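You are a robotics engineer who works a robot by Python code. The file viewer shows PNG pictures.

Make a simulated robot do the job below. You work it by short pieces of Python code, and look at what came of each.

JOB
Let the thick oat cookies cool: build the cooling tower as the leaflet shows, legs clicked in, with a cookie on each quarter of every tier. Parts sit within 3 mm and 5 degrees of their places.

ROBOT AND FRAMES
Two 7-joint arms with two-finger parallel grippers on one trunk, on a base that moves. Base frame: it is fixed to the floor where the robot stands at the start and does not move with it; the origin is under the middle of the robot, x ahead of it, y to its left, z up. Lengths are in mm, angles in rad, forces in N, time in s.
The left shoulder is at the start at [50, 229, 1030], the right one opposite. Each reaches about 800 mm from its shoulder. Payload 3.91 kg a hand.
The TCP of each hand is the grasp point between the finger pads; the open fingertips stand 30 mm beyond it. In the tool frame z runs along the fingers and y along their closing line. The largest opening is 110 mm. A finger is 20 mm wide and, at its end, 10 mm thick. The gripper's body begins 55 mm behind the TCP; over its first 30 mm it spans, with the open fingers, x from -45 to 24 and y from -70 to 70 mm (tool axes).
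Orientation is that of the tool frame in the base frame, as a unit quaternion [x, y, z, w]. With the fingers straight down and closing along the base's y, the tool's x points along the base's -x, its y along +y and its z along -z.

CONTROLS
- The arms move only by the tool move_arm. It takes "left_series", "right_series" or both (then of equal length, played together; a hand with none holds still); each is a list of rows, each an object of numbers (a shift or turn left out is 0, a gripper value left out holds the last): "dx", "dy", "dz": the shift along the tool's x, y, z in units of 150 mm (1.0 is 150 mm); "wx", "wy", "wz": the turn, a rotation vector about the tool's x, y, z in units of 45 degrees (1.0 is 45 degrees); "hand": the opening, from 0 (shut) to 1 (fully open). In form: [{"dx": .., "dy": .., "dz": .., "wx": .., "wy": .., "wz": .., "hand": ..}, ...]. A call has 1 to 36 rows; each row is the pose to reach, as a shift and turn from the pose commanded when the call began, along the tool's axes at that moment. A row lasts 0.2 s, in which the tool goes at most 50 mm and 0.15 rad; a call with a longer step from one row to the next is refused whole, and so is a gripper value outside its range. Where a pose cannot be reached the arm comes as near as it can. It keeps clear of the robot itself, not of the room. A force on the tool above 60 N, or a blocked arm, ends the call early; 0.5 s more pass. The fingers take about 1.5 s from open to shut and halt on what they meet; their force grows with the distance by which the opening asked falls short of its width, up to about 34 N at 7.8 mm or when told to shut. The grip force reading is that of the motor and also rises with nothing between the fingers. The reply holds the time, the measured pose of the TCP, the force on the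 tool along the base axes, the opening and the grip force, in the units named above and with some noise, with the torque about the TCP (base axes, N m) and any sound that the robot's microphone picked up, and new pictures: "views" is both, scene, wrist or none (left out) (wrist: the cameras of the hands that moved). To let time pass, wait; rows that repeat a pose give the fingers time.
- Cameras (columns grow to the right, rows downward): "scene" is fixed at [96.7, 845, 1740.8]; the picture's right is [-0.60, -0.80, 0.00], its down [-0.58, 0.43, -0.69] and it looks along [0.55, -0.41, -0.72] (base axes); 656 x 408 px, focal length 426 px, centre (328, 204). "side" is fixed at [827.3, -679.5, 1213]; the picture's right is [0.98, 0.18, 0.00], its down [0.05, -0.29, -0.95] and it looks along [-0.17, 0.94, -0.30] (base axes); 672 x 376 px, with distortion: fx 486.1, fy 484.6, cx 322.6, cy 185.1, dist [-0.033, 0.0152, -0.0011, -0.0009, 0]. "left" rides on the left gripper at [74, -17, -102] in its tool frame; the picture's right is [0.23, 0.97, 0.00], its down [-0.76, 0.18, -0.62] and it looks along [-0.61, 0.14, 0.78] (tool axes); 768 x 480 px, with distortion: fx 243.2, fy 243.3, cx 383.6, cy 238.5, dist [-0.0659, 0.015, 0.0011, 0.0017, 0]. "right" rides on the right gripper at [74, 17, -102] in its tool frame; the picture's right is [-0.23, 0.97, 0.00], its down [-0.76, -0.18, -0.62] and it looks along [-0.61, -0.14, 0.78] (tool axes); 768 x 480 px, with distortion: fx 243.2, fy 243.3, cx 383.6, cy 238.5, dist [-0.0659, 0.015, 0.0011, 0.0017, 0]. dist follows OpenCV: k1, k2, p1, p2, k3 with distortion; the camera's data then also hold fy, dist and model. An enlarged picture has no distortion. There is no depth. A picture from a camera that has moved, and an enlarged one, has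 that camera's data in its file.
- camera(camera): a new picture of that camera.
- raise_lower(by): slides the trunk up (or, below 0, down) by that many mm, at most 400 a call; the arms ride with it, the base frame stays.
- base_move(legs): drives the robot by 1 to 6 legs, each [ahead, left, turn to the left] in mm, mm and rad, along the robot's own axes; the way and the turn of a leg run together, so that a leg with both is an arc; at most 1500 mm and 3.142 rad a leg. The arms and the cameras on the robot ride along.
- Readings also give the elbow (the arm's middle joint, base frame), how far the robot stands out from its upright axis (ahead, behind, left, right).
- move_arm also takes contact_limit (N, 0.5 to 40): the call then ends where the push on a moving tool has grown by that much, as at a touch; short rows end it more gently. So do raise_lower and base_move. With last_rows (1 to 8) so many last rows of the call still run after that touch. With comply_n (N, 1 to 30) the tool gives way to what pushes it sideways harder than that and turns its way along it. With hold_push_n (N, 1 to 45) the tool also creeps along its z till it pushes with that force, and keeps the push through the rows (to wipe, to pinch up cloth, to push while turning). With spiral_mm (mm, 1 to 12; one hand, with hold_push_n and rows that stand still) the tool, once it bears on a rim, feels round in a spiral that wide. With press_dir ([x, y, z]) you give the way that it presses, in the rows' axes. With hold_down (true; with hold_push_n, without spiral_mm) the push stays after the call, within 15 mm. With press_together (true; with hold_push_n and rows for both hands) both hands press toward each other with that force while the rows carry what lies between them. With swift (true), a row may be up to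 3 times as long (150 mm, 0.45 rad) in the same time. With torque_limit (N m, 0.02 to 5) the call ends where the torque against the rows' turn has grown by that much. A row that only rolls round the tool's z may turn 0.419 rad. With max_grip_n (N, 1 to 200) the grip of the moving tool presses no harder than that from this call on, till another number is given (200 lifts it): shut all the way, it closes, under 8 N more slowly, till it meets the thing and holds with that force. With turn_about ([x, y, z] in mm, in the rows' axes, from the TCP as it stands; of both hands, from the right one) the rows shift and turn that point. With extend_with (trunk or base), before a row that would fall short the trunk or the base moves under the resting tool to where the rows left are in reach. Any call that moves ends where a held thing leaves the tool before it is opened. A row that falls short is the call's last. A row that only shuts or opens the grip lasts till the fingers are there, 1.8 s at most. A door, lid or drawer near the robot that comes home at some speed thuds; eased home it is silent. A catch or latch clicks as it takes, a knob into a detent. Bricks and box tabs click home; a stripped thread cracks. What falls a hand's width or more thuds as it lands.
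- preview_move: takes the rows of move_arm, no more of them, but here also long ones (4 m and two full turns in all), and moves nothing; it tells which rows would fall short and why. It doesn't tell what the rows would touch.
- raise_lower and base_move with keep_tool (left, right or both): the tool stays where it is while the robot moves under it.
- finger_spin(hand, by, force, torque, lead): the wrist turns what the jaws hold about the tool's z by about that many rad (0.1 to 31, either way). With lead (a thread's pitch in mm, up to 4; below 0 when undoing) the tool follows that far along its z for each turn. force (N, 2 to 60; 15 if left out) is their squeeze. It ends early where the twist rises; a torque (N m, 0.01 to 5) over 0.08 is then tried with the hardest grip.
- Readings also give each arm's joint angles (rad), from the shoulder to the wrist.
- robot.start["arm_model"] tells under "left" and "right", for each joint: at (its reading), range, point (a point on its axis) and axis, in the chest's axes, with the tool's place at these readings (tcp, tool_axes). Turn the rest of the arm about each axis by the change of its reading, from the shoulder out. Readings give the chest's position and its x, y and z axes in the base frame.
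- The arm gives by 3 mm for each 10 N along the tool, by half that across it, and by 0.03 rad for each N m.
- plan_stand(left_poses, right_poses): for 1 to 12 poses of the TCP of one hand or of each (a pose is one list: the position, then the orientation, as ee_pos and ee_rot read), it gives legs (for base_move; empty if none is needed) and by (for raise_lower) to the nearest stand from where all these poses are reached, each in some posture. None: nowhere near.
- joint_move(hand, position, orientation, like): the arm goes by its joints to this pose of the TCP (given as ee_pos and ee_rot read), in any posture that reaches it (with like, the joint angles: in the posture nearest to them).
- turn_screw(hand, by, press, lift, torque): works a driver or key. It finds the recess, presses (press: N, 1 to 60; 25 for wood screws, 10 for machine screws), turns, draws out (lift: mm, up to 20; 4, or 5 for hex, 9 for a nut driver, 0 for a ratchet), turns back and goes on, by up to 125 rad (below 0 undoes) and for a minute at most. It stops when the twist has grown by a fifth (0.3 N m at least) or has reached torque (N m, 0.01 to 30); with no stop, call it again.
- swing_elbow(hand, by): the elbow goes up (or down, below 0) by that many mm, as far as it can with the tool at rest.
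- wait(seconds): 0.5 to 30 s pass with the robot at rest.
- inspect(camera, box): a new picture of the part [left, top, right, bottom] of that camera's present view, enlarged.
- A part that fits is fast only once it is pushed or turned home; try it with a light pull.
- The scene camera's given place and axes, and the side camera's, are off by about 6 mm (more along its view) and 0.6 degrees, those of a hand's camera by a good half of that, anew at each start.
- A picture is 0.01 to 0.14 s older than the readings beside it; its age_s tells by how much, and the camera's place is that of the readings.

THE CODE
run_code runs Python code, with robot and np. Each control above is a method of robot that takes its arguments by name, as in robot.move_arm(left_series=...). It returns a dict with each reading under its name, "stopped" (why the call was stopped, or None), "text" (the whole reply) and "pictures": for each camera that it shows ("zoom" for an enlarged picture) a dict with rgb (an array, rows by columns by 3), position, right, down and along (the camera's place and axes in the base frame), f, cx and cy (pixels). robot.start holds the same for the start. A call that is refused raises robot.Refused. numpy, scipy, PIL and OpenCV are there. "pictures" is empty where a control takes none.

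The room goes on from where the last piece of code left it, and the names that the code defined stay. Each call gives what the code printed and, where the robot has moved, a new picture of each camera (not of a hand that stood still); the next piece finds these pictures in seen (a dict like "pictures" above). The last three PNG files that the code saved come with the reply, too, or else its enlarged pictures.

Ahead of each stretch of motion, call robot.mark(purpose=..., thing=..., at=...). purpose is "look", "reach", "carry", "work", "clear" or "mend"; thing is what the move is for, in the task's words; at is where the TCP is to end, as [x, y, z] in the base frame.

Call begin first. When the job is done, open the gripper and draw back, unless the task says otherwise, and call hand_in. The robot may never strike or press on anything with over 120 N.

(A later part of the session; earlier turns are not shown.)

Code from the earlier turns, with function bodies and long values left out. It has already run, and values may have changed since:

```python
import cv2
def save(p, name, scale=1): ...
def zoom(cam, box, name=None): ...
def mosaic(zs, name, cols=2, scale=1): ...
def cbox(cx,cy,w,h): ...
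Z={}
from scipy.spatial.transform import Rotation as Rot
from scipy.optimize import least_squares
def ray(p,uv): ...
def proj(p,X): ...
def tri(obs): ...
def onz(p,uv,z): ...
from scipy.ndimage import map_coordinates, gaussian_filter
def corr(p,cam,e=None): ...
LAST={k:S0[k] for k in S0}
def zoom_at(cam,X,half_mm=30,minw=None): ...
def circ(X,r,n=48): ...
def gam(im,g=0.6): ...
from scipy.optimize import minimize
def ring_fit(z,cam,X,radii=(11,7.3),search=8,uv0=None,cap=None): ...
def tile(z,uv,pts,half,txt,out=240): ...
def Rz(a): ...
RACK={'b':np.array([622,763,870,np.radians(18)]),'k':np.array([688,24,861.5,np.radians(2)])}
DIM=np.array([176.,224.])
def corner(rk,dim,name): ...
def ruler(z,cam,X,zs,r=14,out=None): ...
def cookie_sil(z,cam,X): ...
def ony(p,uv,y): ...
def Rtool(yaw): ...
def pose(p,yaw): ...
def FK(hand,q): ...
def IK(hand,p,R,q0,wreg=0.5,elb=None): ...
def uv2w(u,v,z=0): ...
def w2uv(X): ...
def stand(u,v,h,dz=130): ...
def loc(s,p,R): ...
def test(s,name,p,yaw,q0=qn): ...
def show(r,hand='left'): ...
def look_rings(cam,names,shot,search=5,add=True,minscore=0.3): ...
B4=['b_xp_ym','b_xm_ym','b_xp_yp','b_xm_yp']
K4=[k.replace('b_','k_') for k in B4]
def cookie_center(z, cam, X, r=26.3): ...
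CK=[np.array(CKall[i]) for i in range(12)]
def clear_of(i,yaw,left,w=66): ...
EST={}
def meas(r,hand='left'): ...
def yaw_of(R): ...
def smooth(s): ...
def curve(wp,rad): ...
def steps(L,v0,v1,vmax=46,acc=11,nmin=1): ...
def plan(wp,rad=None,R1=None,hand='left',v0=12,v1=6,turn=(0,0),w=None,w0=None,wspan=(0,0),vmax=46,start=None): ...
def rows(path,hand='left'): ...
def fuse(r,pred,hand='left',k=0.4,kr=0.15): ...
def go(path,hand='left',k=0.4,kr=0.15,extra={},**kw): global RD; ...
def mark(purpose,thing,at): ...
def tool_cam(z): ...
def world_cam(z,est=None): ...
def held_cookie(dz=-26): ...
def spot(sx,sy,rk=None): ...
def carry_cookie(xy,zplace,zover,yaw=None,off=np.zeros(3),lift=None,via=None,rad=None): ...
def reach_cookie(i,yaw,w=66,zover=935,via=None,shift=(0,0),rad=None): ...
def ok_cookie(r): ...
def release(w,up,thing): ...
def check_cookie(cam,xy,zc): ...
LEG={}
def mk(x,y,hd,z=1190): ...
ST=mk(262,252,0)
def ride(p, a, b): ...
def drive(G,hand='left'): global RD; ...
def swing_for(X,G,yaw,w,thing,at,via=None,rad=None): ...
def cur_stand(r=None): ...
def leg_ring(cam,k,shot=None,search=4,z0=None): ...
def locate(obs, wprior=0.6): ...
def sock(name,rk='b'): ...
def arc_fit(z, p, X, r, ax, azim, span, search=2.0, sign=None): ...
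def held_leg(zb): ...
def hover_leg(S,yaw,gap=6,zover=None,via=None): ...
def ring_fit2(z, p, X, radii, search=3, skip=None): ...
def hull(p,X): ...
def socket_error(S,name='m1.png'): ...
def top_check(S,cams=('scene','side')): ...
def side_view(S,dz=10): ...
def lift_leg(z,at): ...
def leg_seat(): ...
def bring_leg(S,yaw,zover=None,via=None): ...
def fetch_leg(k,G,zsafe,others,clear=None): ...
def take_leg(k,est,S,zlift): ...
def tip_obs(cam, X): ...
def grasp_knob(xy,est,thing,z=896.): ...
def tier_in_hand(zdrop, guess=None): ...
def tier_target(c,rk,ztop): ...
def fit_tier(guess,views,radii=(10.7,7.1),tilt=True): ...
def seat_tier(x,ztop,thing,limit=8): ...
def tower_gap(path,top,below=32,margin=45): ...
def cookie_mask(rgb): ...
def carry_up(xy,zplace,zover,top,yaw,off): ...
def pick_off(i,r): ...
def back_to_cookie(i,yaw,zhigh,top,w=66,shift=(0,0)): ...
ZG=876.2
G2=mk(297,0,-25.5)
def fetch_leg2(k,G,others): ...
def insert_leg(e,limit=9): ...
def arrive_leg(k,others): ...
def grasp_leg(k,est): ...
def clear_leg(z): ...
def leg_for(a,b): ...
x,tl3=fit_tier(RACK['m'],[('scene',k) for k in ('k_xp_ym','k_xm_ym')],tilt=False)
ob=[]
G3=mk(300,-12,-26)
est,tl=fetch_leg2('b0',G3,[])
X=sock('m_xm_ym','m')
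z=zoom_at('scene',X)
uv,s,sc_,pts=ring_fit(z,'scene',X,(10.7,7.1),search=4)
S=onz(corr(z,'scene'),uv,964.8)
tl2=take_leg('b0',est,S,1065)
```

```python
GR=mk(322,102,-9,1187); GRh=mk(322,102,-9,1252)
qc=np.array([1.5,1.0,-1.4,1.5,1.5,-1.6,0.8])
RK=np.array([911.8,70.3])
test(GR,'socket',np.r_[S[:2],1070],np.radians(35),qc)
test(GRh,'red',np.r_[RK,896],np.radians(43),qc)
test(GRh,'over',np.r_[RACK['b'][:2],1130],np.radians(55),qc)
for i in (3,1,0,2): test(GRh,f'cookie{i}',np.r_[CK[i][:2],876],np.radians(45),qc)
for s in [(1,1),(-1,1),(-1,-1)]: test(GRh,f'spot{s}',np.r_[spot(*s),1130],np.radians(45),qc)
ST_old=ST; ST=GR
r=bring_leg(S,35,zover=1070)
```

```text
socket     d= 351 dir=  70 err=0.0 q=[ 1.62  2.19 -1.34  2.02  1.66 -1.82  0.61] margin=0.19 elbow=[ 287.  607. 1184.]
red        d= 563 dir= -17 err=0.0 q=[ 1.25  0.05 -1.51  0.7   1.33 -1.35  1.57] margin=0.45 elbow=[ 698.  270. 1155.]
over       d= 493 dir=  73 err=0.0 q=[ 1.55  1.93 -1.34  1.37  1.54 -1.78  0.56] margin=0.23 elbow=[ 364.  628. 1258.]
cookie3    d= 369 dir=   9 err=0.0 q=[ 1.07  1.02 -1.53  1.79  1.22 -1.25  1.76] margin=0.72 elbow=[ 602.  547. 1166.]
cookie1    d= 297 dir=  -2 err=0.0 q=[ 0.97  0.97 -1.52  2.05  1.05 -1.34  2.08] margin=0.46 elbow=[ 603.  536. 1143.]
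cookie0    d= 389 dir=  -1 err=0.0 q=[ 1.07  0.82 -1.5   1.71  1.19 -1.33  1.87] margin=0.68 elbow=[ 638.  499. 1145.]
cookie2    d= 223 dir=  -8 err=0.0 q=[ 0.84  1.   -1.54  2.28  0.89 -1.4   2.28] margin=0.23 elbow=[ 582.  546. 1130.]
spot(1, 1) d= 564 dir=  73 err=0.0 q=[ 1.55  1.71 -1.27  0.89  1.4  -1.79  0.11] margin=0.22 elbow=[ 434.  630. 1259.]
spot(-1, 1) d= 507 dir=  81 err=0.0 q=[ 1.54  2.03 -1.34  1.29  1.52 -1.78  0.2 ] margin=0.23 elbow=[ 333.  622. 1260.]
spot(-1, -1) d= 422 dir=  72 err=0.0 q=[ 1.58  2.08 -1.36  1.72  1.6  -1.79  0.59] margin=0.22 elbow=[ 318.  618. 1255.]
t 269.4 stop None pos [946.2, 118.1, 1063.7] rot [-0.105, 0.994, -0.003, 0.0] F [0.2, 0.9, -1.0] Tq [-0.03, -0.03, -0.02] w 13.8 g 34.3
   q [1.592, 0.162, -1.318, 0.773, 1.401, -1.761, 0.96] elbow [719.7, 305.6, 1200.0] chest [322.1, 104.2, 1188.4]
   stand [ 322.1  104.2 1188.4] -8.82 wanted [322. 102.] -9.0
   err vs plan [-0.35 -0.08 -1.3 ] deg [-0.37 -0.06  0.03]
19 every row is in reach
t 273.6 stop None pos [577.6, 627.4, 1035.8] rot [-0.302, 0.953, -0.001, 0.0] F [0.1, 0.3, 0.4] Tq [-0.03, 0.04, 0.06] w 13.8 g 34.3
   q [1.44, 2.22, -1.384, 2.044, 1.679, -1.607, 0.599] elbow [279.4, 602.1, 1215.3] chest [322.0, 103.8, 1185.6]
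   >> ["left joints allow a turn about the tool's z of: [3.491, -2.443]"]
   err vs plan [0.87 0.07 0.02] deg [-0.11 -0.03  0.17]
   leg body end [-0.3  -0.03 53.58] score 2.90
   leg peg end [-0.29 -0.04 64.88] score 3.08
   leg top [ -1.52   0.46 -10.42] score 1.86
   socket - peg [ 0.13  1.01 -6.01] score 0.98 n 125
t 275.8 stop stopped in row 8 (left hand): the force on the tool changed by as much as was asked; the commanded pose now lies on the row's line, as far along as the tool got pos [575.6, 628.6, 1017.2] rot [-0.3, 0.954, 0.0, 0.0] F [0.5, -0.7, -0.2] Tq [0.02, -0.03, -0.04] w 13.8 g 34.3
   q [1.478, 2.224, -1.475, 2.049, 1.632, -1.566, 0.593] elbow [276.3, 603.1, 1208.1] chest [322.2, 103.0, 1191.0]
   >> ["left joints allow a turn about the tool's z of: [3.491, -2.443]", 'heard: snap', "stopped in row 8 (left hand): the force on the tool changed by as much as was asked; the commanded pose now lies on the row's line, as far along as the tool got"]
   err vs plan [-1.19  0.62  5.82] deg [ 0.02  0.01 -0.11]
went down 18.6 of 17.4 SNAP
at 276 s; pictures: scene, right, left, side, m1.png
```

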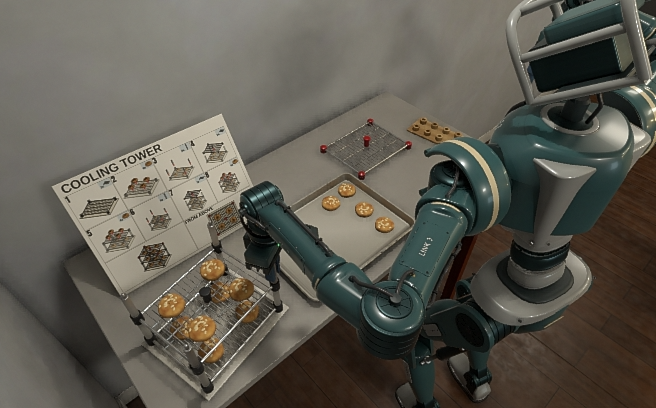

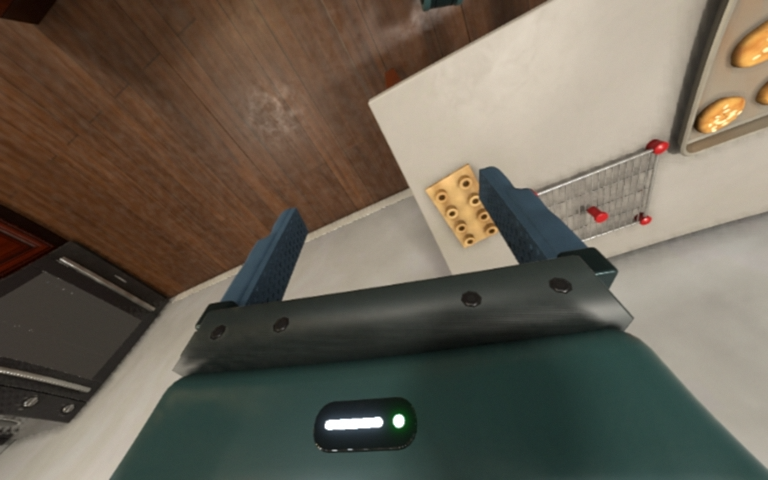

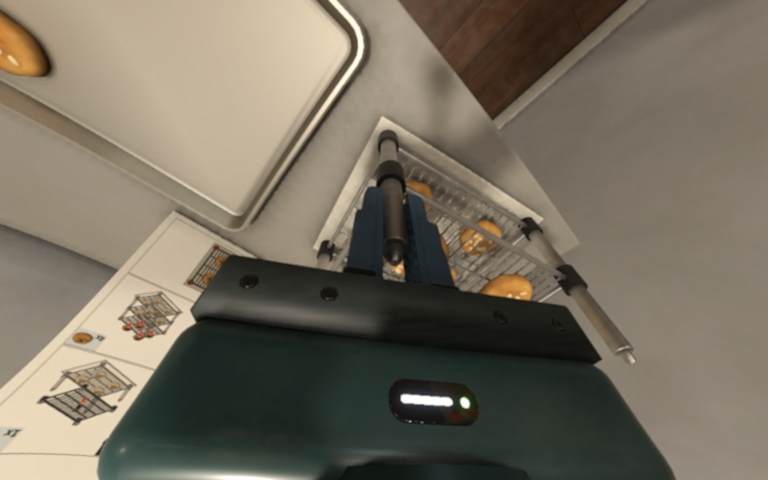

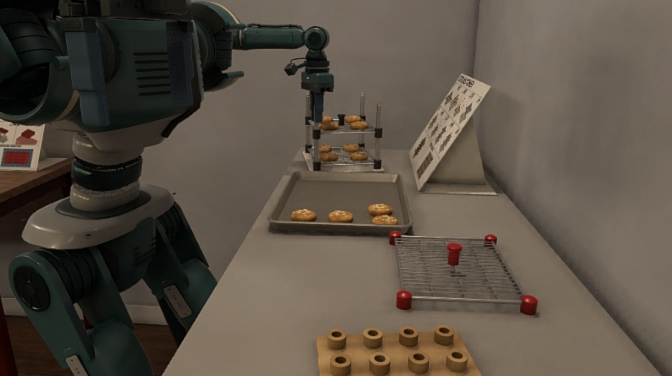

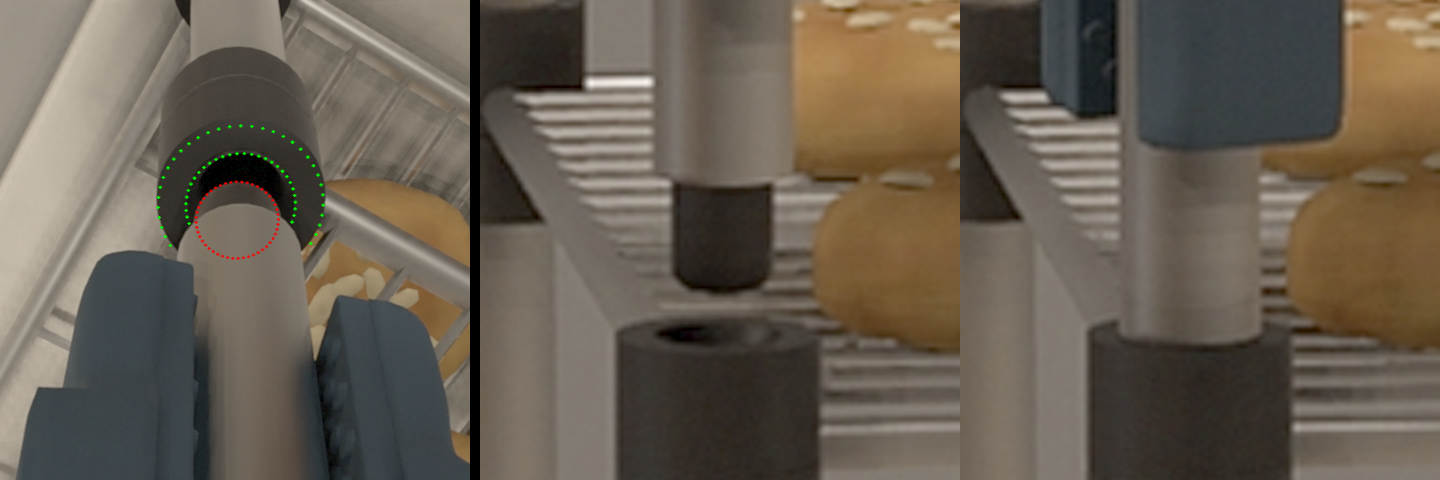

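```python
LAST.update(seen)
def red_fit(z,cam,X,search=4,pc=None):
    # X: middle of the red corner's foot
    p=corr(z,cam) if pc is None else pc
    q=proj(p,np.vstack([circ(X+[0,0,a],b,72) for a,b in [(0,10.7),(18,10.7),(20.3,8),(21.5,5.3)]])); h=cv2.convexHull(q.astype(np.float32))[:,0].astype(float)
    h=np.vstack([h,h[:1]]); S_=np.r_[0,np.cumsum(np.linalg.norm(np.diff(h,axis=0),axis=1))]; s=np.linspace(0,S_[-1],100,endpoint=False)
    pts=np.c_[np.interp(s,S_,h[:,0]),np.interp(s,S_,h[:,1])]; t=np.roll(pts,-1,0)-np.roll(pts,1,0); n=np.c_[t[:,1],-t[:,0]]; n/=np.linalg.norm(n,axis=1)[:,None]
    n*=np.sign(np.sum(n*(pts-pts.mean(0)),1))[:,None]
    c=proj(p,X)[0]; pxmm=p['f']/np.dot(X-p['position'],p['along']); sig=max(1.,0.25*pxmm)
    rgb=z['rgb'].astype(float); red=np.clip((rgb[...,0]-rgb[...,1])/(rgb[...,0]+rgb[...,1]+15),0.1,0.5)
    gx,gy=gaussian_filter(red,sig,order=(0,1)),gaussian_filter(red,sig,order=(1,0))
    def score(v):
        u=(pts-pts.mean(0))*(v[2] if len(v)>2 else 1)+pts.mean(0)+v[:2]; a=-(map_coordinates(gx,[u[:,1],u[:,0]],order=1)*n[:,0]+map_coordinates(gy,[u[:,1],u[:,0]],order=1)*n[:,1])
        return -np.mean(np.log1p(np.maximum(a,0)*sig/0.04))
    g=np.arange(-search*pxmm,search*pxmm+.1,max(1,0.3*pxmm)); b=min((score(np.array([i,j])),i,j) for i in g for j in g); v0=np.r_[b[1:],1.]
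    v=minimize(score,v0,method='Nelder-Mead',options=dict(initial_simplex=v0+[[0,0,0],[1,0,0],[0,1,0],[0,0,.02]],xatol=.01)).x
    return c+v[:2],v[2],-score(v),(pts-pts.mean(0))*v[2]+pts.mean(0)+v[:2]
R4=[k.replace('b_','r_') for k in B4]
def fit_red(guess,views,tilt=True,ref=None):
    ob=[];tl=[]
    for cam,k in views:
        X=corner(guess,np.array([176.,224.]),k); z=zoom_at(cam,X+[0,0,10]); uv,s,sc_,pts=red_fit(z,cam,X); p=corr(z,cam)
        d=np.dot(X-p['position'],p['along']); tl.append(tile(z,pts.mean(0),pts,22*z['f']/d,f'{cam} {k} {s:.2f} {sc_:.2f}'))
        if sc_>0.45: ob.append((p,uv,k,d))
    def f(x):
        out=[]
        for p,uv,k,d in ob:
            loc_=corner(np.zeros(4),np.array([176.,224.]),k); X=x[:3]+Rot.from_rotvec([x[4],x[5],0]).as_matrix()@Rz(x[3])@loc_
            out.append((proj(p,X)[0]-uv)*d/p['f'])
        out.append(x[4:]*(10 if tilt else 1e4)); return np.concatenate(out)
    s=least_squares(f,np.r_[guess,0,0],x_scale=[1,1,1,.01,.01,.01]); x=s.x
    print('   red tier',x[:3],'yaw %.2f'%np.degrees(x[3]),'tilt',np.degrees(x[4:]),'res',np.abs(s.fun).max().round(2),'n',len(ob))
    return x,tl
xr,tl=fit_red(np.array([911.8,70.3,839,np.radians(5.6)]),[(c,k) for c in('scene','side') for k in R4],tilt=False); mosaic(tl,'m1.png',4)
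RACK['r']=xr[:4].copy()
p0,R0=EST['left']; mark('clear','leg',p0+[0,0,65])
r=go([(p0,R0,44)])
r=robot.raise_lower(by=65); RD=r; show(r); assert not r['stopped']; fuse(r,(EST['left'][0]+[0,0,65],EST['left'][1]),k=0.6)
p0=EST['left'][0]; t=np.r_[xr[:2],945]; v=p0+(t-p0)*0.15; v[2]=p0[2]
path=plan([v,t+[0,0,25],t],[35,(70,18)],Rtool(xr[3]+np.radians(38)),v0=14,v1=8)
pv=robot.preview_move(left_series=rows(path))['text']; print(len(path),pv); assert 'every row' in pv
mark('reach','red tier',np.r_[xr[:2],896]); r=go(path)
```

```text
red tier [912.38  70.48 839.27] yaw 5.52 tilt [ 0. -0.] res 1.73 n 8
t 276.5 stop None pos [576.2, 628.6, 1016.5] rot [-0.3, 0.954, 0.0, 0.0] F [0.2, -0.1, -0.4] Tq [-0.02, 0.0, 0.04] w 44.0 g 0.1
   q [1.478, 2.224, -1.478, 2.051, 1.63, -1.562, 0.593] elbow [276.3, 603.1, 1208.1] chest [322.2, 103.0, 1191.1]
   >> ["left joints allow a turn about the tool's z of: [3.491, -2.443]"]
   err vs plan [ 0.6  0.  -0.7] deg [ 0.01  0.   -0.1 ]
t 277.9 stop None pos [576.5, 628.8, 1082.4] rot [-0.3, 0.954, -0.001, 0.0] F [0.7, 0.3, 0.1] Tq [-0.02, -0.02, -0.03] w 44.0 g 0.0
   q [1.482, 2.224, -1.478, 2.051, 1.63, -1.566, 0.593] elbow [273.9, 603.0, 1272.6] chest [321.6, 104.6, 1255.0]
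   err vs plan [0.66 0.2  0.48] deg [-0.1  -0.03 -0.08]
19 every row is in reach
t 282.1 stop None pos [911.1, 71.3, 944.6] rot [-0.368, 0.93, -0.001, 0.0] F [0.0, 0.0, -0.3] Tq [0.02, 0.01, 0.0] w 44.0 g 0.1
   q [1.319, 0.091, -1.506, 0.794, 1.361, -1.424, 1.62] elbow [708.8, 282.1, 1182.6] chest [323.0, 103.4, 1259.0]
   >> ["left joints allow a turn about the tool's z of: [4.538, -1.396]"]
   err vs plan [-1.28  0.82 -0.4 ] deg [-0.11 -0.04 -0.34]
at 282 s; pictures: scene, right, left, side, m1.png
```

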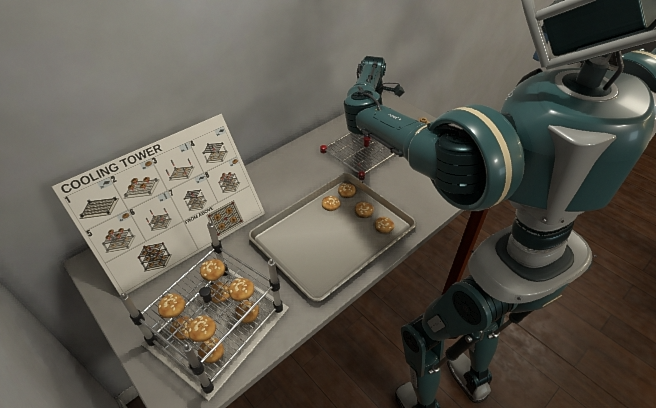

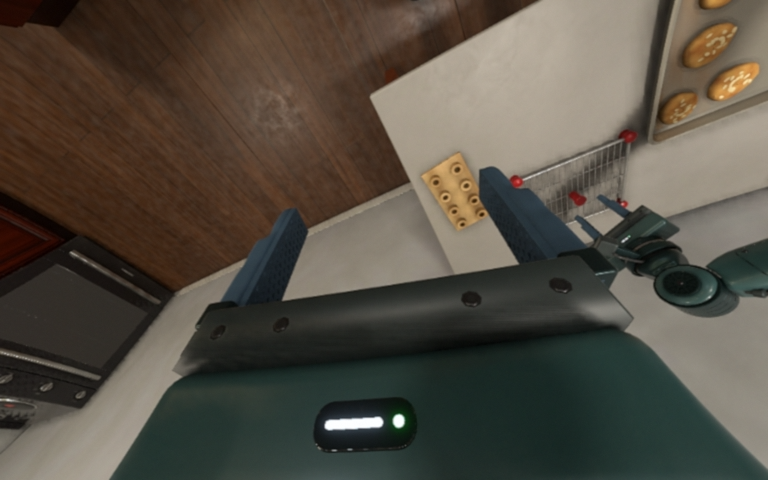

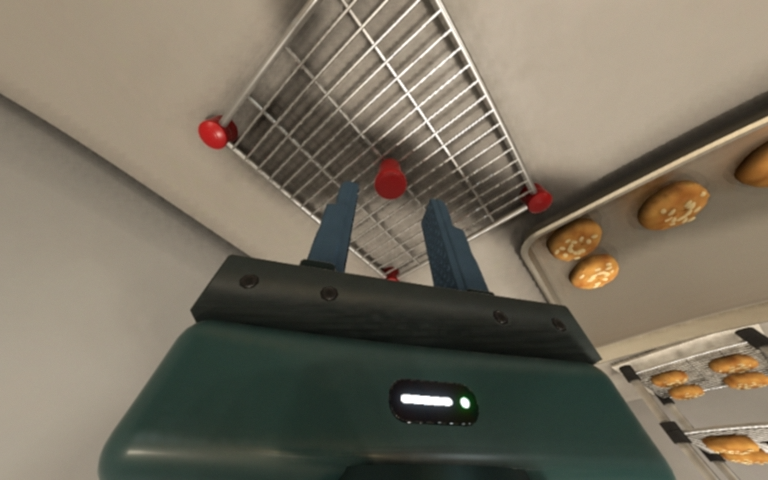

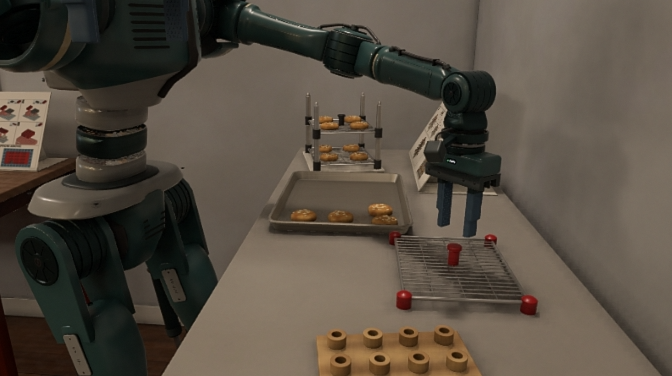

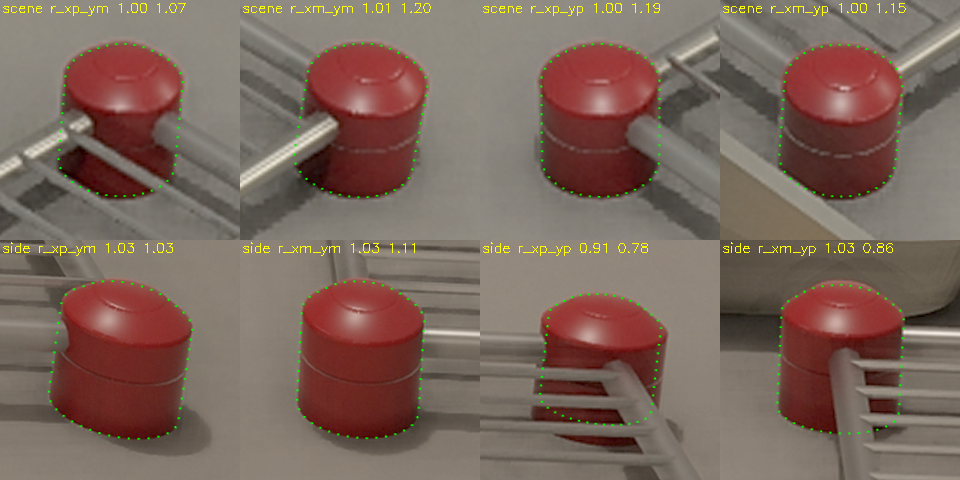

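```python
LAST.update(seen)
def red_fit(z,cam,X,search=4,pc=None):
    p=corr(z,cam) if pc is None else pc
    q=proj(p,np.vstack([circ(X+[0,0,a],b,72) for a,b in [(0,10.85),(18.3,10.85),(20.8,8),(22.2,5.3)]])); h=cv2.convexHull(q.astype(np.float32))[:,0].astype(float)
    h=np.vstack([h,h[:1]]); S_=np.r_[0,np.cumsum(np.linalg.norm(np.diff(h,axis=0),axis=1))]; s=np.linspace(0,S_[-1],100,endpoint=False)
    pts=np.c_[np.interp(s,S_,h[:,0]),np.interp(s,S_,h[:,1])]; t=np.roll(pts,-1,0)-np.roll(pts,1,0); n=np.c_[t[:,1],-t[:,0]]; n/=np.linalg.norm(n,axis=1)[:,None]
    n*=np.sign(np.sum(n*(pts-pts.mean(0)),1))[:,None]
    c=proj(p,X)[0]; pxmm=p['f']/np.dot(X-p['position'],p['along']); sig=max(1.,0.25*pxmm)
    rgb=z['rgb'].astype(float); red=np.clip((rgb[...,0]-rgb[...,1])/(rgb[...,0]+rgb[...,1]+15),0.1,0.5)
    gx,gy=gaussian_filter(red,sig,order=(0,1)),gaussian_filter(red,sig,order=(1,0))
    def score(v):
        u=pts+v; a=-(map_coordinates(gx,[u[:,1],u[:,0]],order=1)*n[:,0]+map_coordinates(gy,[u[:,1],u[:,0]],order=1)*n[:,1])
        return -np.mean(np.log1p(np.maximum(a,0)*sig/0.04))
    g=np.arange(-search*pxmm,search*pxmm+.1,max(1,0.3*pxmm)); b=min((score(np.array([i,j])),i,j) for i in g for j in g); v0=np.array(b[1:])
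    v=minimize(score,v0,method='Nelder-Mead',options=dict(initial_simplex=v0+[[0,0],[1,0],[0,1]],xatol=.01)).x
    return c+v,1.,-score(v),pts+v
xr,tl=fit_red(RACK['r'],[('scene','r_xp_yp'),('scene','r_xm_yp')]+[('side',k) for k in R4],tilt=False); RACK['r']=xr[:4].copy()
obs=[]
for k in ('r_xp_ym','r_xm_yp'):
    X=sock(k,'r'); z=zoom_at('left',X+[0,0,10]); uv,s,sc_,pts=red_fit(z,'left',X,5); obs.append((z,uv,X)); tl.append(tile(z,pts.mean(0),pts,25*z['f']/np.dot(X-z['position'],z['along']),k))
est=locate(obs)
def fit_tips(guess):
    ob=[];tl=[]
    for cam in ('scene','side'):
        for k in K4:
            X=corner(guess,np.array([176.,224.]),k); z=zoom_at(cam,X,20); p=corr(z,cam); d=np.dot(X-p['position'],p['along'])
            if cam=='scene': uv,s,sc_,pts=ring_fit(z,cam,X,(7.3,),search=2)
            else: uv=proj(p,X)[0]; pts=np.vstack([proj(p,circ(X,7.4,40)),proj(p,circ(X+[0,0,10.5],2.2,20))])
            tl.append(tile(z,uv,pts,16*z['f']/d,cam+k))
            if cam=='scene': print('   tip',k,(onz(p,uv,X[2])-X)[:2],'%.2f %.2f'%(s,sc_))
    return tl
tl+=fit_tips(np.r_[RACK['b'][:2],964.8+65.6,RACK['b'][3]]); mosaic(tl,'m1.png',8)
```

```text
red tier [912.46  70.27 838.58] yaw 5.50 tilt [0. 0.] res 0.18 n 6
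   located [911.64  69.5  945.58] shift from estimate [-0.23 -1.31  0.74] res [-0.25 -0.3   0.07  0.24] yaw 43.23 tilt [ 0.02 -0.05]
   tip k_xp_ym [-0.2  -0.71] 1.04 0.71
   tip k_xm_ym [-0.28 -0.23] 1.01 0.81
   tip k_xp_yp [ 0.98 -0.24] 1.03 0.69
   tip k_xm_yp [0.64 0.87] 1.01 0.71
at 282 s; pictures: m1.png
```

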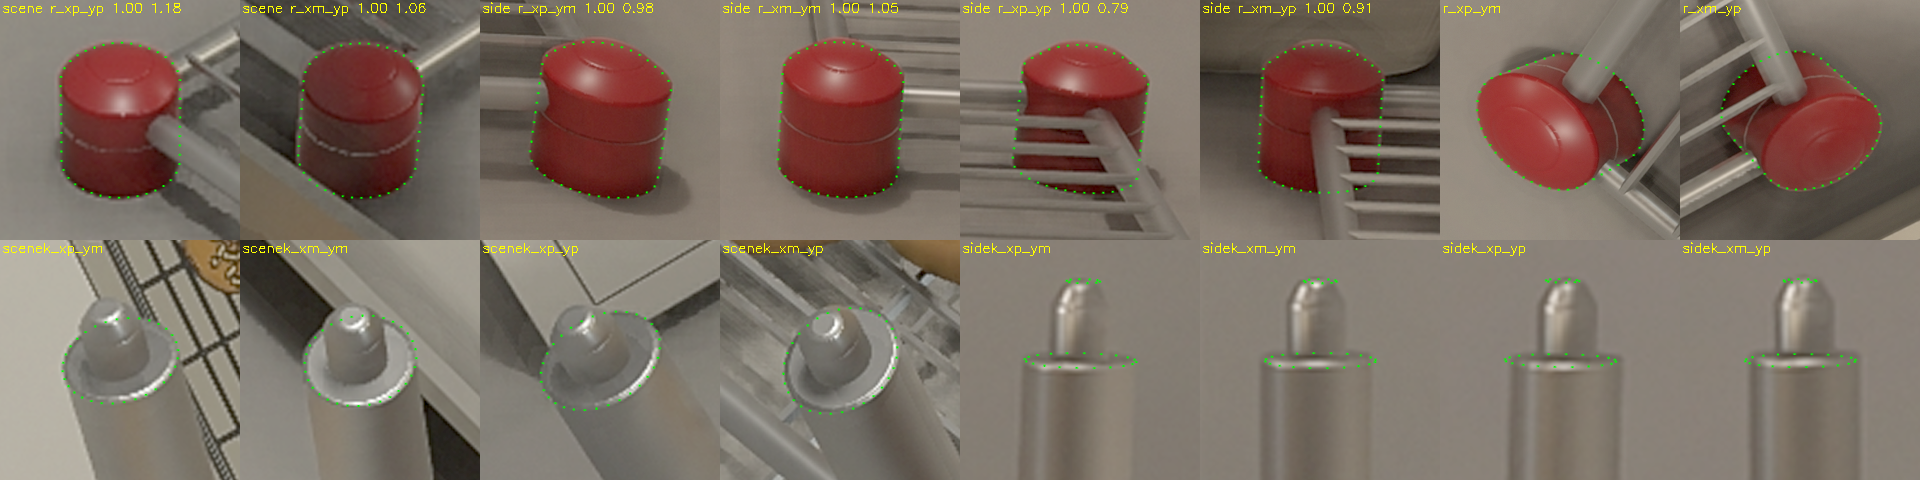

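```python
TIPS=np.array([626.2,761.7,1030.5,np.radians(17.68)])
r=grasp_knob(RACK['r'][:2],est,'red tier'); assert not r['stopped'] and 21<r['left_width']<25
LAST['left']=robot.camera(camera='left')['pictures']['left']
def red_in_hand(guess=None):
    p,R=EST['left']; out=[];tl=[]
    for i,k in enumerate(('r_xp_ym','r_xm_yp')):
        Xt=R.T@(sock(k,'r')-p) if guess is None else guess[i]
        Xw=p+R@Xt; z=world_cam(zoom_at('left',Xw+[0,0,10],36)); uv,s,sc_,pts=red_fit(z,'left',Xw,5)
        pc=corr(z,'left'); o,d=ray(pc,uv); out.append((R.T@(o-p),R.T@d)); tl.append(tile(z,pts.mean(0),pts,28*z['f']/np.dot(Xw-pc['position'],pc['along']),k+' %.2f'%sc_))
    f=lambda zz:[o+d*(zz-o[2])/d[2] for o,d in out]
    a,b=f(40),f(70); la,lb=np.linalg.norm(a[0]-a[1]),np.linalg.norm(b[0]-b[1]); zz=40+30*(np.hypot(176,224)-la)/(lb-la)
    c=f(zz); mid=(c[0]+c[1])/2; ang=np.degrees(np.arctan2((c[1]-c[0])[0],(c[1]-c[0])[1]))
    print('   tier in hand: middle',mid,'angle %.2f'%ang); return c,tl
c0,tl=red_in_hand(); mosaic(tl,'m2.png',2)
mid=(c0[0]+c0[1])/2; assert np.abs(mid[:2]).max()<4 and abs(mid[2]-57.3)<3.5
tp,R1=tier_target(c0,TIPS,TIPS[2]); print(tp,np.degrees(yaw_of(R1)))
p0=EST['left'][0]; t=tp+[0,0,10.5+12]
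path=plan([np.r_[p0[:2],1134],np.r_[t[:2],1134],t],[(185,210),(80,20)],R1,v0=5,v1=3,turn=(70,60),vmax=40)
print('tier bottom over tips',tower_gap(path,1041,57,135))
lf=[(p.round(),round(p[0]+125-(868+(p[2]-57-840)*0.58))) for p,R,w in path if p[1]+125>495]; print('reach past leaflet face (negative is clear)',[a[1] for a in lf])
pv=robot.preview_move(left_series=rows(path))['text']; print(len(path),pv); assert 'every row' in pv
assert min(tower_gap(path,1041,57,135))>10 and max(a[1] for a in lf)<-30
mark('carry','red tier',tp)
r=go(path)
LAST['left']=robot.camera(camera='left')['pictures']['left']
c1,tl=red_in_hand(c0)
LAST['side']=robot.camera(camera='side')['pictures']['side'];LAST['scene']=robot.camera(camera='scene')['pictures']['scene']
z=zoom_at('side',np.r_[RACK['b'][:2],1045],60); mosaic([gam(z['rgb'])],'m1.png',1,2)
```

```text
t 284.6 stop None pos [912.0, 68.9, 894.8] rot [-0.371, 0.929, -0.001, 0.0] F [0.0, 0.6, 0.5] Tq [0.03, -0.01, -0.02] w 22.9 g 34.2
   q [1.26, 0.024, -1.56, 0.649, 1.379, -1.325, 1.562] elbow [696.9, 263.5, 1162.0] chest [322.1, 103.1, 1256.7]
   >> ["left joints allow a turn about the tool's z of: [4.538, -1.396]"]
   err vs plan [-0.46 -1.37 -1.2 ] deg [-0.11 -0.04  0.31]
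   tier in hand: middle [-0.88 -0.05 56.43] angle 0.11
[ 625.66  761.   1086.93] 55.731713604527016
tier bottom over tips [36, 36, 36, 36, 36, 35, 32, 24, 14, 11]
reach past leaflet face (negative is clear) [-101, -116, -131, -146, -161, -176, -191, -206, -221, -235, -243, -246, -242, -241]
28 every row is in reach
t 290.6 stop None pos [623.4, 760.2, 1110.2] rot [-0.468, 0.884, 0.0, 0.001] F [0.0, -0.1, -1.8] Tq [0.0, 0.01, -0.01] w 22.9 g 34.6
   q [1.491, 1.953, -1.377, 1.403, 1.58, -1.695, 0.585] elbow [357.9, 626.7, 1265.1] chest [322.0, 104.0, 1252.3]
   >> ["left joints allow a turn about the tool's z of: [3.491, -2.269]"]
   err vs plan [-2.26 -0.8   0.77] deg [ 0.05 -0.1   0.06]
   tier in hand: middle [-0.86  0.01 56.34] angle 0.08
at 291 s; pictures: scene, left, side, m2.png, m1.png
```

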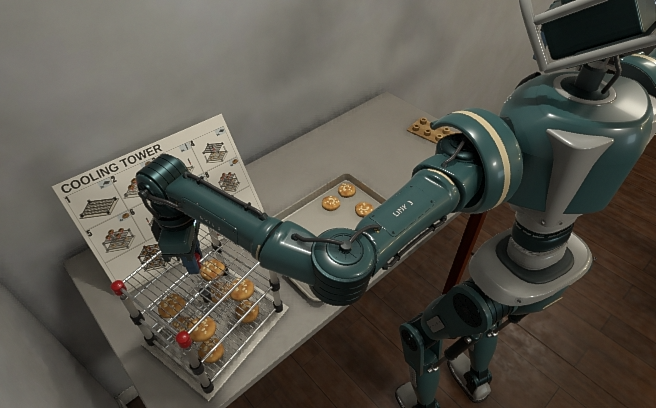

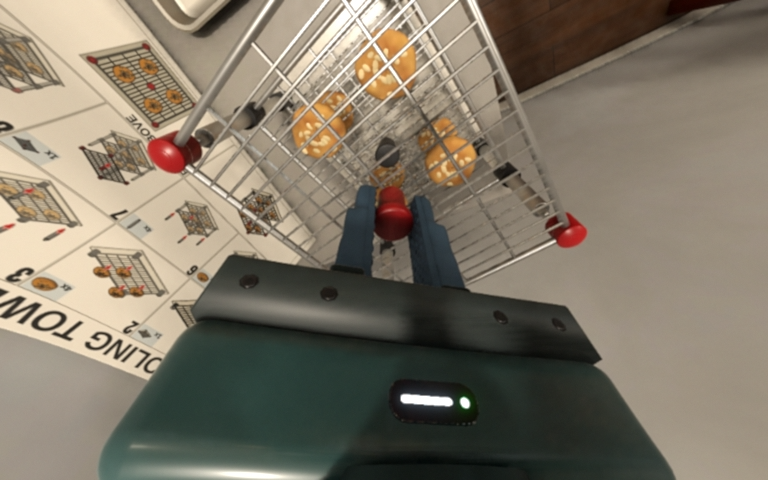

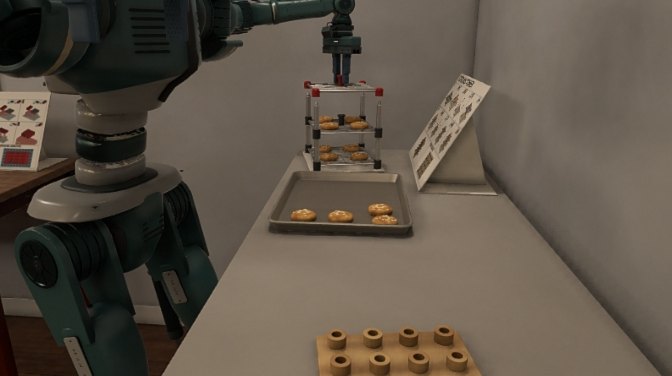

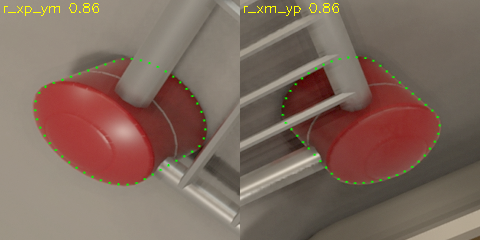

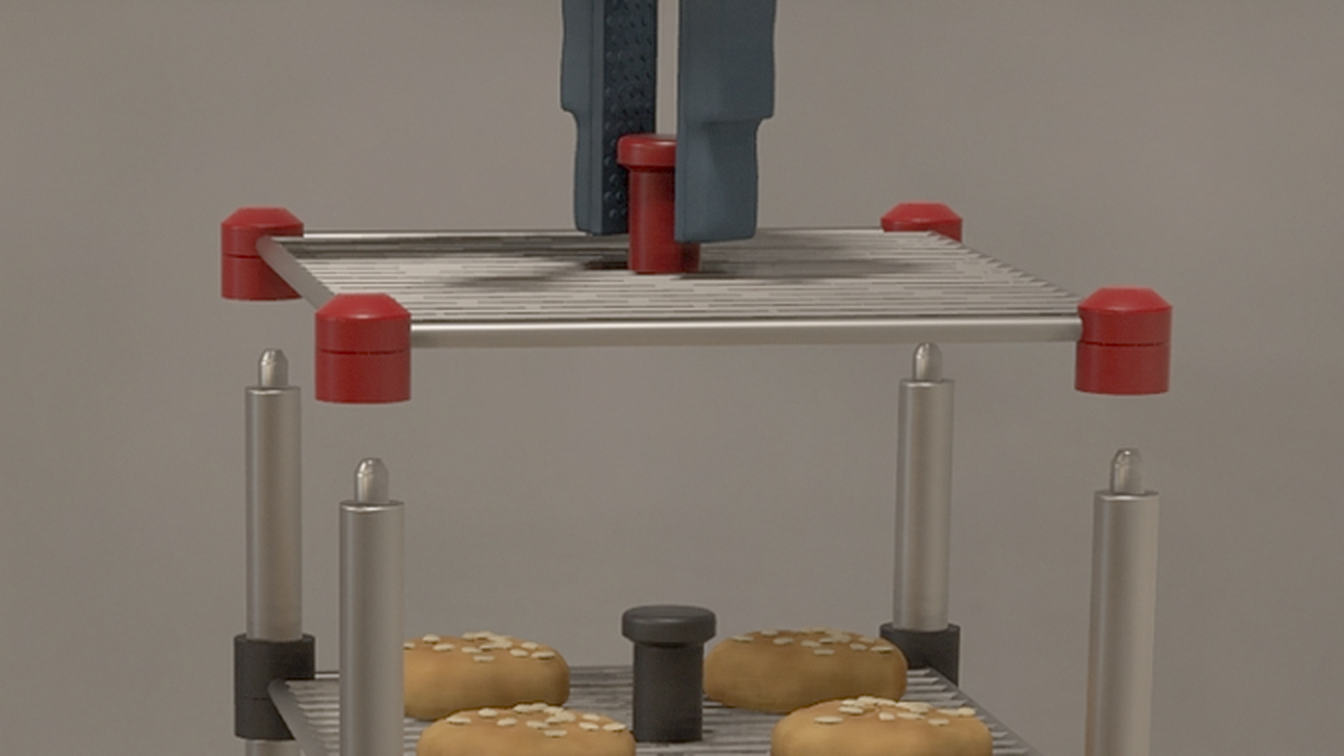

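```python
g=TIPS+[-2,-0.5,23.3,0]
xr,tl=fit_red(g,[('side',k) for k in ('r_xp_ym','r_xm_ym','r_xm_yp')]+[('scene','r_xp_yp'),('scene','r_xm_yp')]); mosaic(tl,'m1.png',5)
print(xr[:3]-TIPS[:3],np.degrees(xr[3]-TIPS[3]))
```

```text
red tier [ 623.85  760.83 1054.94] yaw 17.77 tilt [-0.05  0.12] res 0.1 n 5
[-2.35 -0.87 24.44] 0.0936971627469611
at 291 s; pictures: m1.png
```

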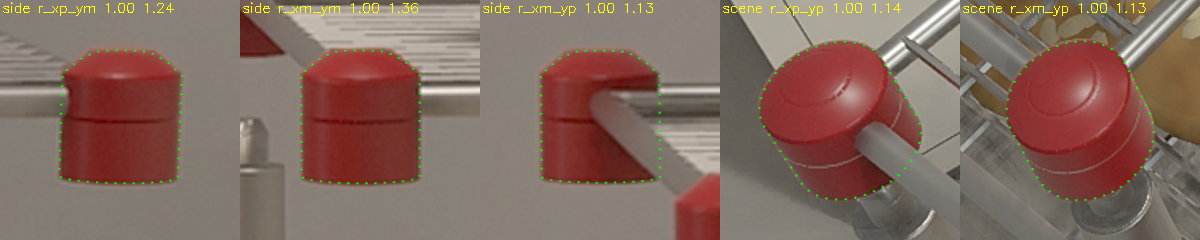

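```python
def seat_tier(x,ref,thing,limit=10):
    p0,R0=EST['left']; dR=Rot.from_rotvec([-x[4],-x[5],ref[3]-x[3]]).as_matrix(); R1=dR@R0
    c=x[:3]; D=c[2]-ref[2]; dxy=np.r_[ref[:2]-(p0+dR@(c-p0))[:2],0]; print('correction',dxy,'down',D)
    ds=[4,D-14,D-10,D-6.5,D-3.5,D-1,D+1.5,D+4,D+6.5,D+8.5]
    mark('carry',thing,p0+dxy-[0,0,D])
    r=go([(p0+dxy+[0,0,-d],R1,None) for d in ds],contact_limit=limit)
    print('went down %.1f of %.1f'%(p0[2]-r['left_ee_pos'][2],D)); return r
r=seat_tier(xr,TIPS,'red tier')
xr2,tl=fit_red(TIPS,[('side',k) for k in ('r_xp_ym','r_xm_ym','r_xm_yp')]+[('scene','r_xp_yp'),('scene','r_xm_yp')])
z=zoom_at('side',np.r_[RACK['b'][:2],1045],60); mosaic([gam(z['rgb'])],'m1.png',1,2)
```

```text
correction [2.23 0.82 0.  ] down 24.43521167127551
t 293.0 stop stopped in row 9 (left hand): the force on the tool changed by as much as was asked; the commanded pose now lies on the row's line, as far along as the tool got pos [624.4, 761.8, 1088.3] rot [-0.468, 0.884, 0.0, 0.001] F [-0.8, -0.4, 0.5] Tq [0.02, -0.05, 0.01] w 22.9 g 34.2
   q [1.548, 1.951, -1.492, 1.407, 1.569, -1.628, 0.585] elbow [355.0, 630.6, 1260.5] chest [321.2, 103.4, 1256.5]
   >> ["left joints allow a turn about the tool's z of: [3.491, -2.269]", "stopped in row 9 (left hand): the force on the tool changed by as much as was asked; the commanded pose now lies on the row's line, as far along as the tool got"]
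   err vs plan [-2.59  0.3  11.5 ] deg [-0.01  0.03  0.15]
went down 21.4 of 24.4
   red tier [ 625.9   761.22 1031.22] yaw 17.72 tilt [-0.04  0.07] res 0.13 n 5
at 293 s; pictures: scene, left, side, m1.png
```

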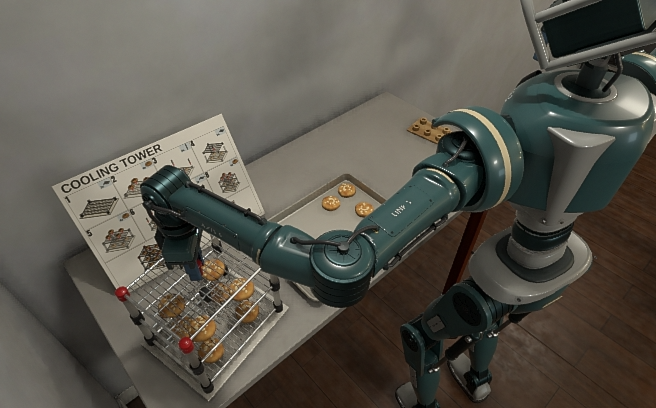

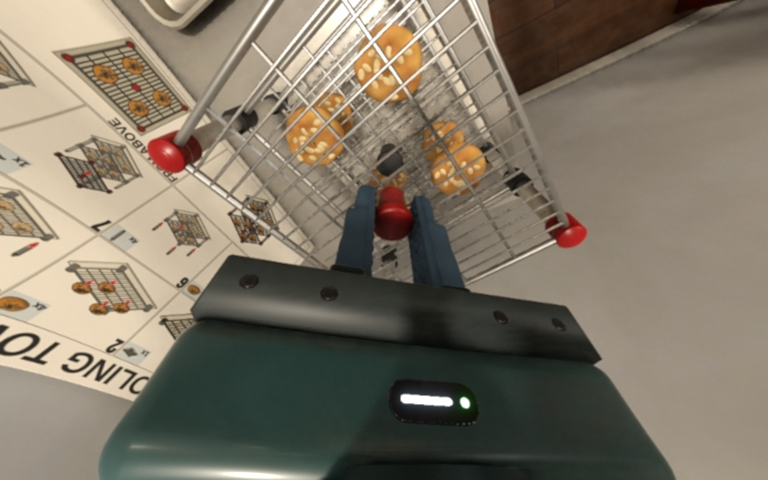

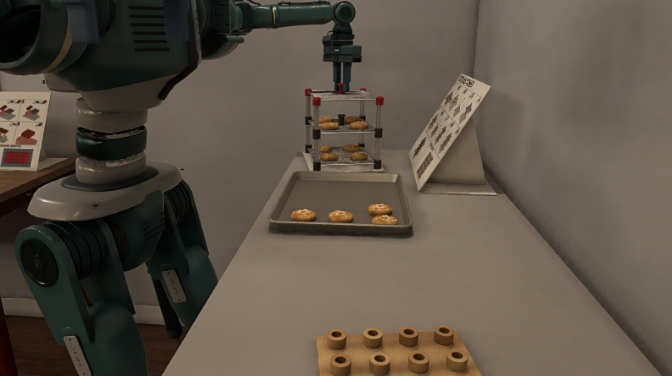

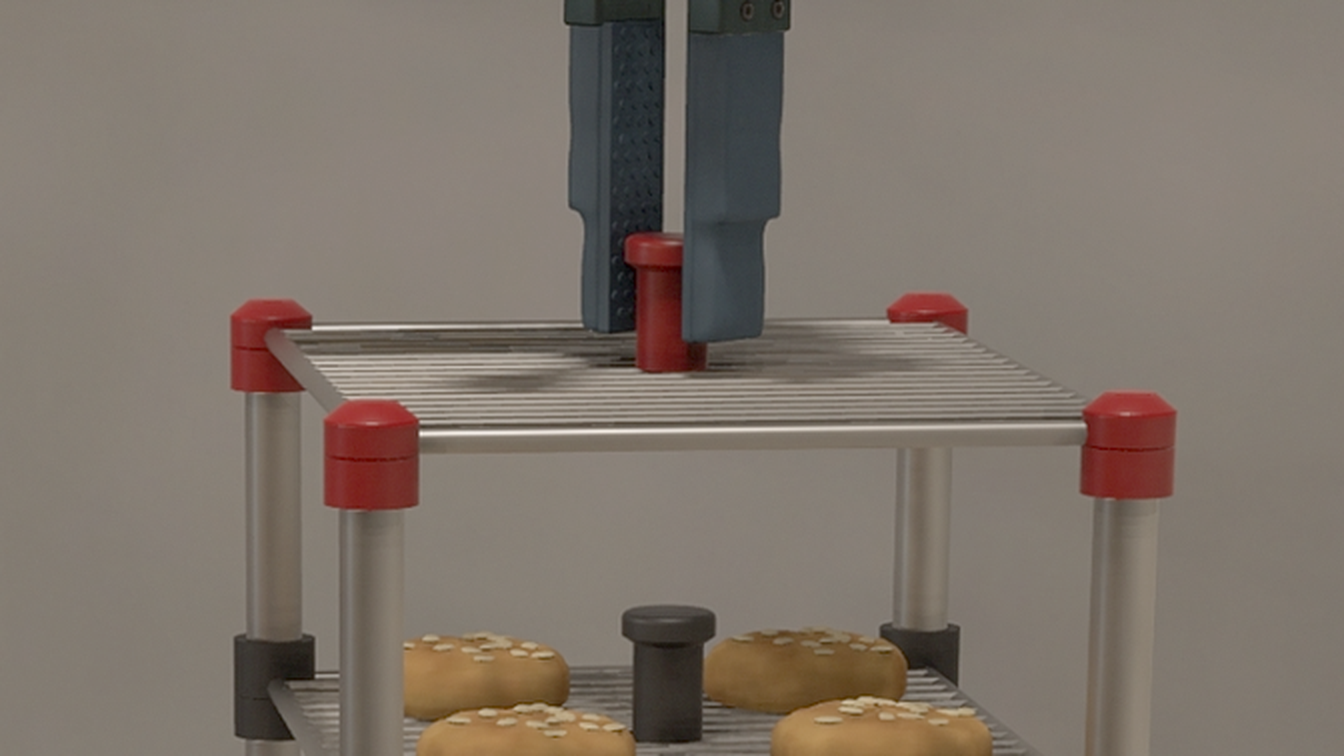

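```python
TOP=np.array([625.9,761.4,1031,np.radians(17.72)])
r=release(50,38,'red tier')
def back_to_cookie(i,yaw,zhigh,top,w=66,shift=(0,0),stop_at=None):
    p0,R0=EST['left']; c=CK[i][:2]+shift; d=p0[:2]-c; L=np.linalg.norm(d); d/=L
    s=next(s for s in range(0,700,5) if not tower_gap([(np.r_[p0[:2]-d*s,0],0,0)],0,0,55))
    via=[np.r_[p0[:2]-d*(s+25),zhigh]]; zo=985; zt=ZG if stop_at is None else stop_at; t=np.r_[c,zt]; R1=Rtool(np.radians(yaw))
    path=plan(via+[np.r_[c,zo],t],[60,(70,zo-max(zt+15,915))],R1,v0=14,v1=3,turn=(0,50),w=w)
    g=tower_gap(path,top,30); pv=robot.preview_move(left_series=rows(path))['text']; print(len(path),pv,'gaps',g); assert 'every row' in pv and min(g+[99])>12
    mark('reach','cookie',np.r_[c,ZG])
    return go(path+([(t,R1,0)] if stop_at is None else []),max_grip_n=6)
r=back_to_cookie(3,50,1127,1079,w=64); assert ok_cookie(r)
off,zp=pick_off(3,r)
LAST['left']=robot.camera(camera='left')['pictures']['left']
zc3=world_cam(zoom_at('left',CK[0]+[8,-8,0],50)); save(dict(rgb=gam(zc3['rgb'])),'m1.png')
def carry_up(xy,zplace,zover,top,yaw,off):
    p0,R0=EST['left']; R1=Rtool(np.radians(yaw)); t=np.r_[xy-(R1@np.r_[off[:2],0])[:2],zplace]
    path=plan([np.r_[p0[:2],zover],np.r_[t[:2],zover],t],[(zover-p0[2]-35,190),(70,30)],R1,v0=9,v1=3,turn=(55,35))
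    pv=robot.preview_move(left_series=rows(path))['text']; g=tower_gap(path,top); print(len(path),pv,'gaps',g); assert 'every row' in pv and g[0]>20
    mark('carry','cookie',t); return go(path)
r=carry_up(spot(1,1,TOP),zp+205.3,1133,1053,50,off)
```

```text
t 294.8 stop None pos [626.2, 762.4, 1125.4] rot [-0.468, 0.884, 0.0, 0.001] F [-0.3, 0.0, 0.3] Tq [0.01, -0.01, -0.03] w 49.7 g 0.0
   q [1.536, 1.939, -1.361, 1.389, 1.552, -1.745, 0.579] elbow [359.6, 629.1, 1264.6] chest [321.3, 103.6, 1256.6]
   >> ["left joints allow a turn about the tool's z of: [3.491, -2.443]"]
   err vs plan [ 1.8  0.6 -0.9] deg [-0.01  0.03  0.13]
18 every row is in reach gaps [17, 17, 17, 18, 18]
t 300.0 stop None pos [778.0, 323.2, 875.3] rot [-0.424, 0.906, 0.001, 0.0] F [0.1, 0.2, 1.1] Tq [-0.02, 0.0, -0.05] w 52.4 g 7.6
   q [1.178, 1.009, -1.674, 1.777, 1.26, -1.197, 1.868] elbow [609.5, 546.0, 1180.6] chest [321.8, 103.7, 1250.7]
   >> ["left joints allow a turn about the tool's z of: [4.887, -1.222]"]
   err vs plan [ 1.89  0.14 -0.9 ] deg [0.1  0.05 0.16]
   pick offset [0.92 0.95] z 875.5699999999999
21 every row is in reach gaps [48, 48, 48, 48, 44, 30, 10, -1, -4]
t 304.5 stop None pos [652.2, 829.0, 1079.6] rot [-0.424, 0.906, 0.001, 0.0] F [-0.3, 0.6, 1.2] Tq [0.02, 0.0, -0.01] w 52.4 g 7.7
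   q [1.443, 1.731, -1.388, 0.929, 1.552, -1.63, 0.227] elbow [423.8, 632.9, 1252.3] chest [322.1, 103.0, 1245.7]
   >> ["left joints allow a turn about the tool's z of: [3.142, -2.618]"]
   err vs plan [ 0.84  0.16 -1.27] deg [0.1  0.05 0.16]
at 305 s; pictures: scene, left, side, m1.png
```

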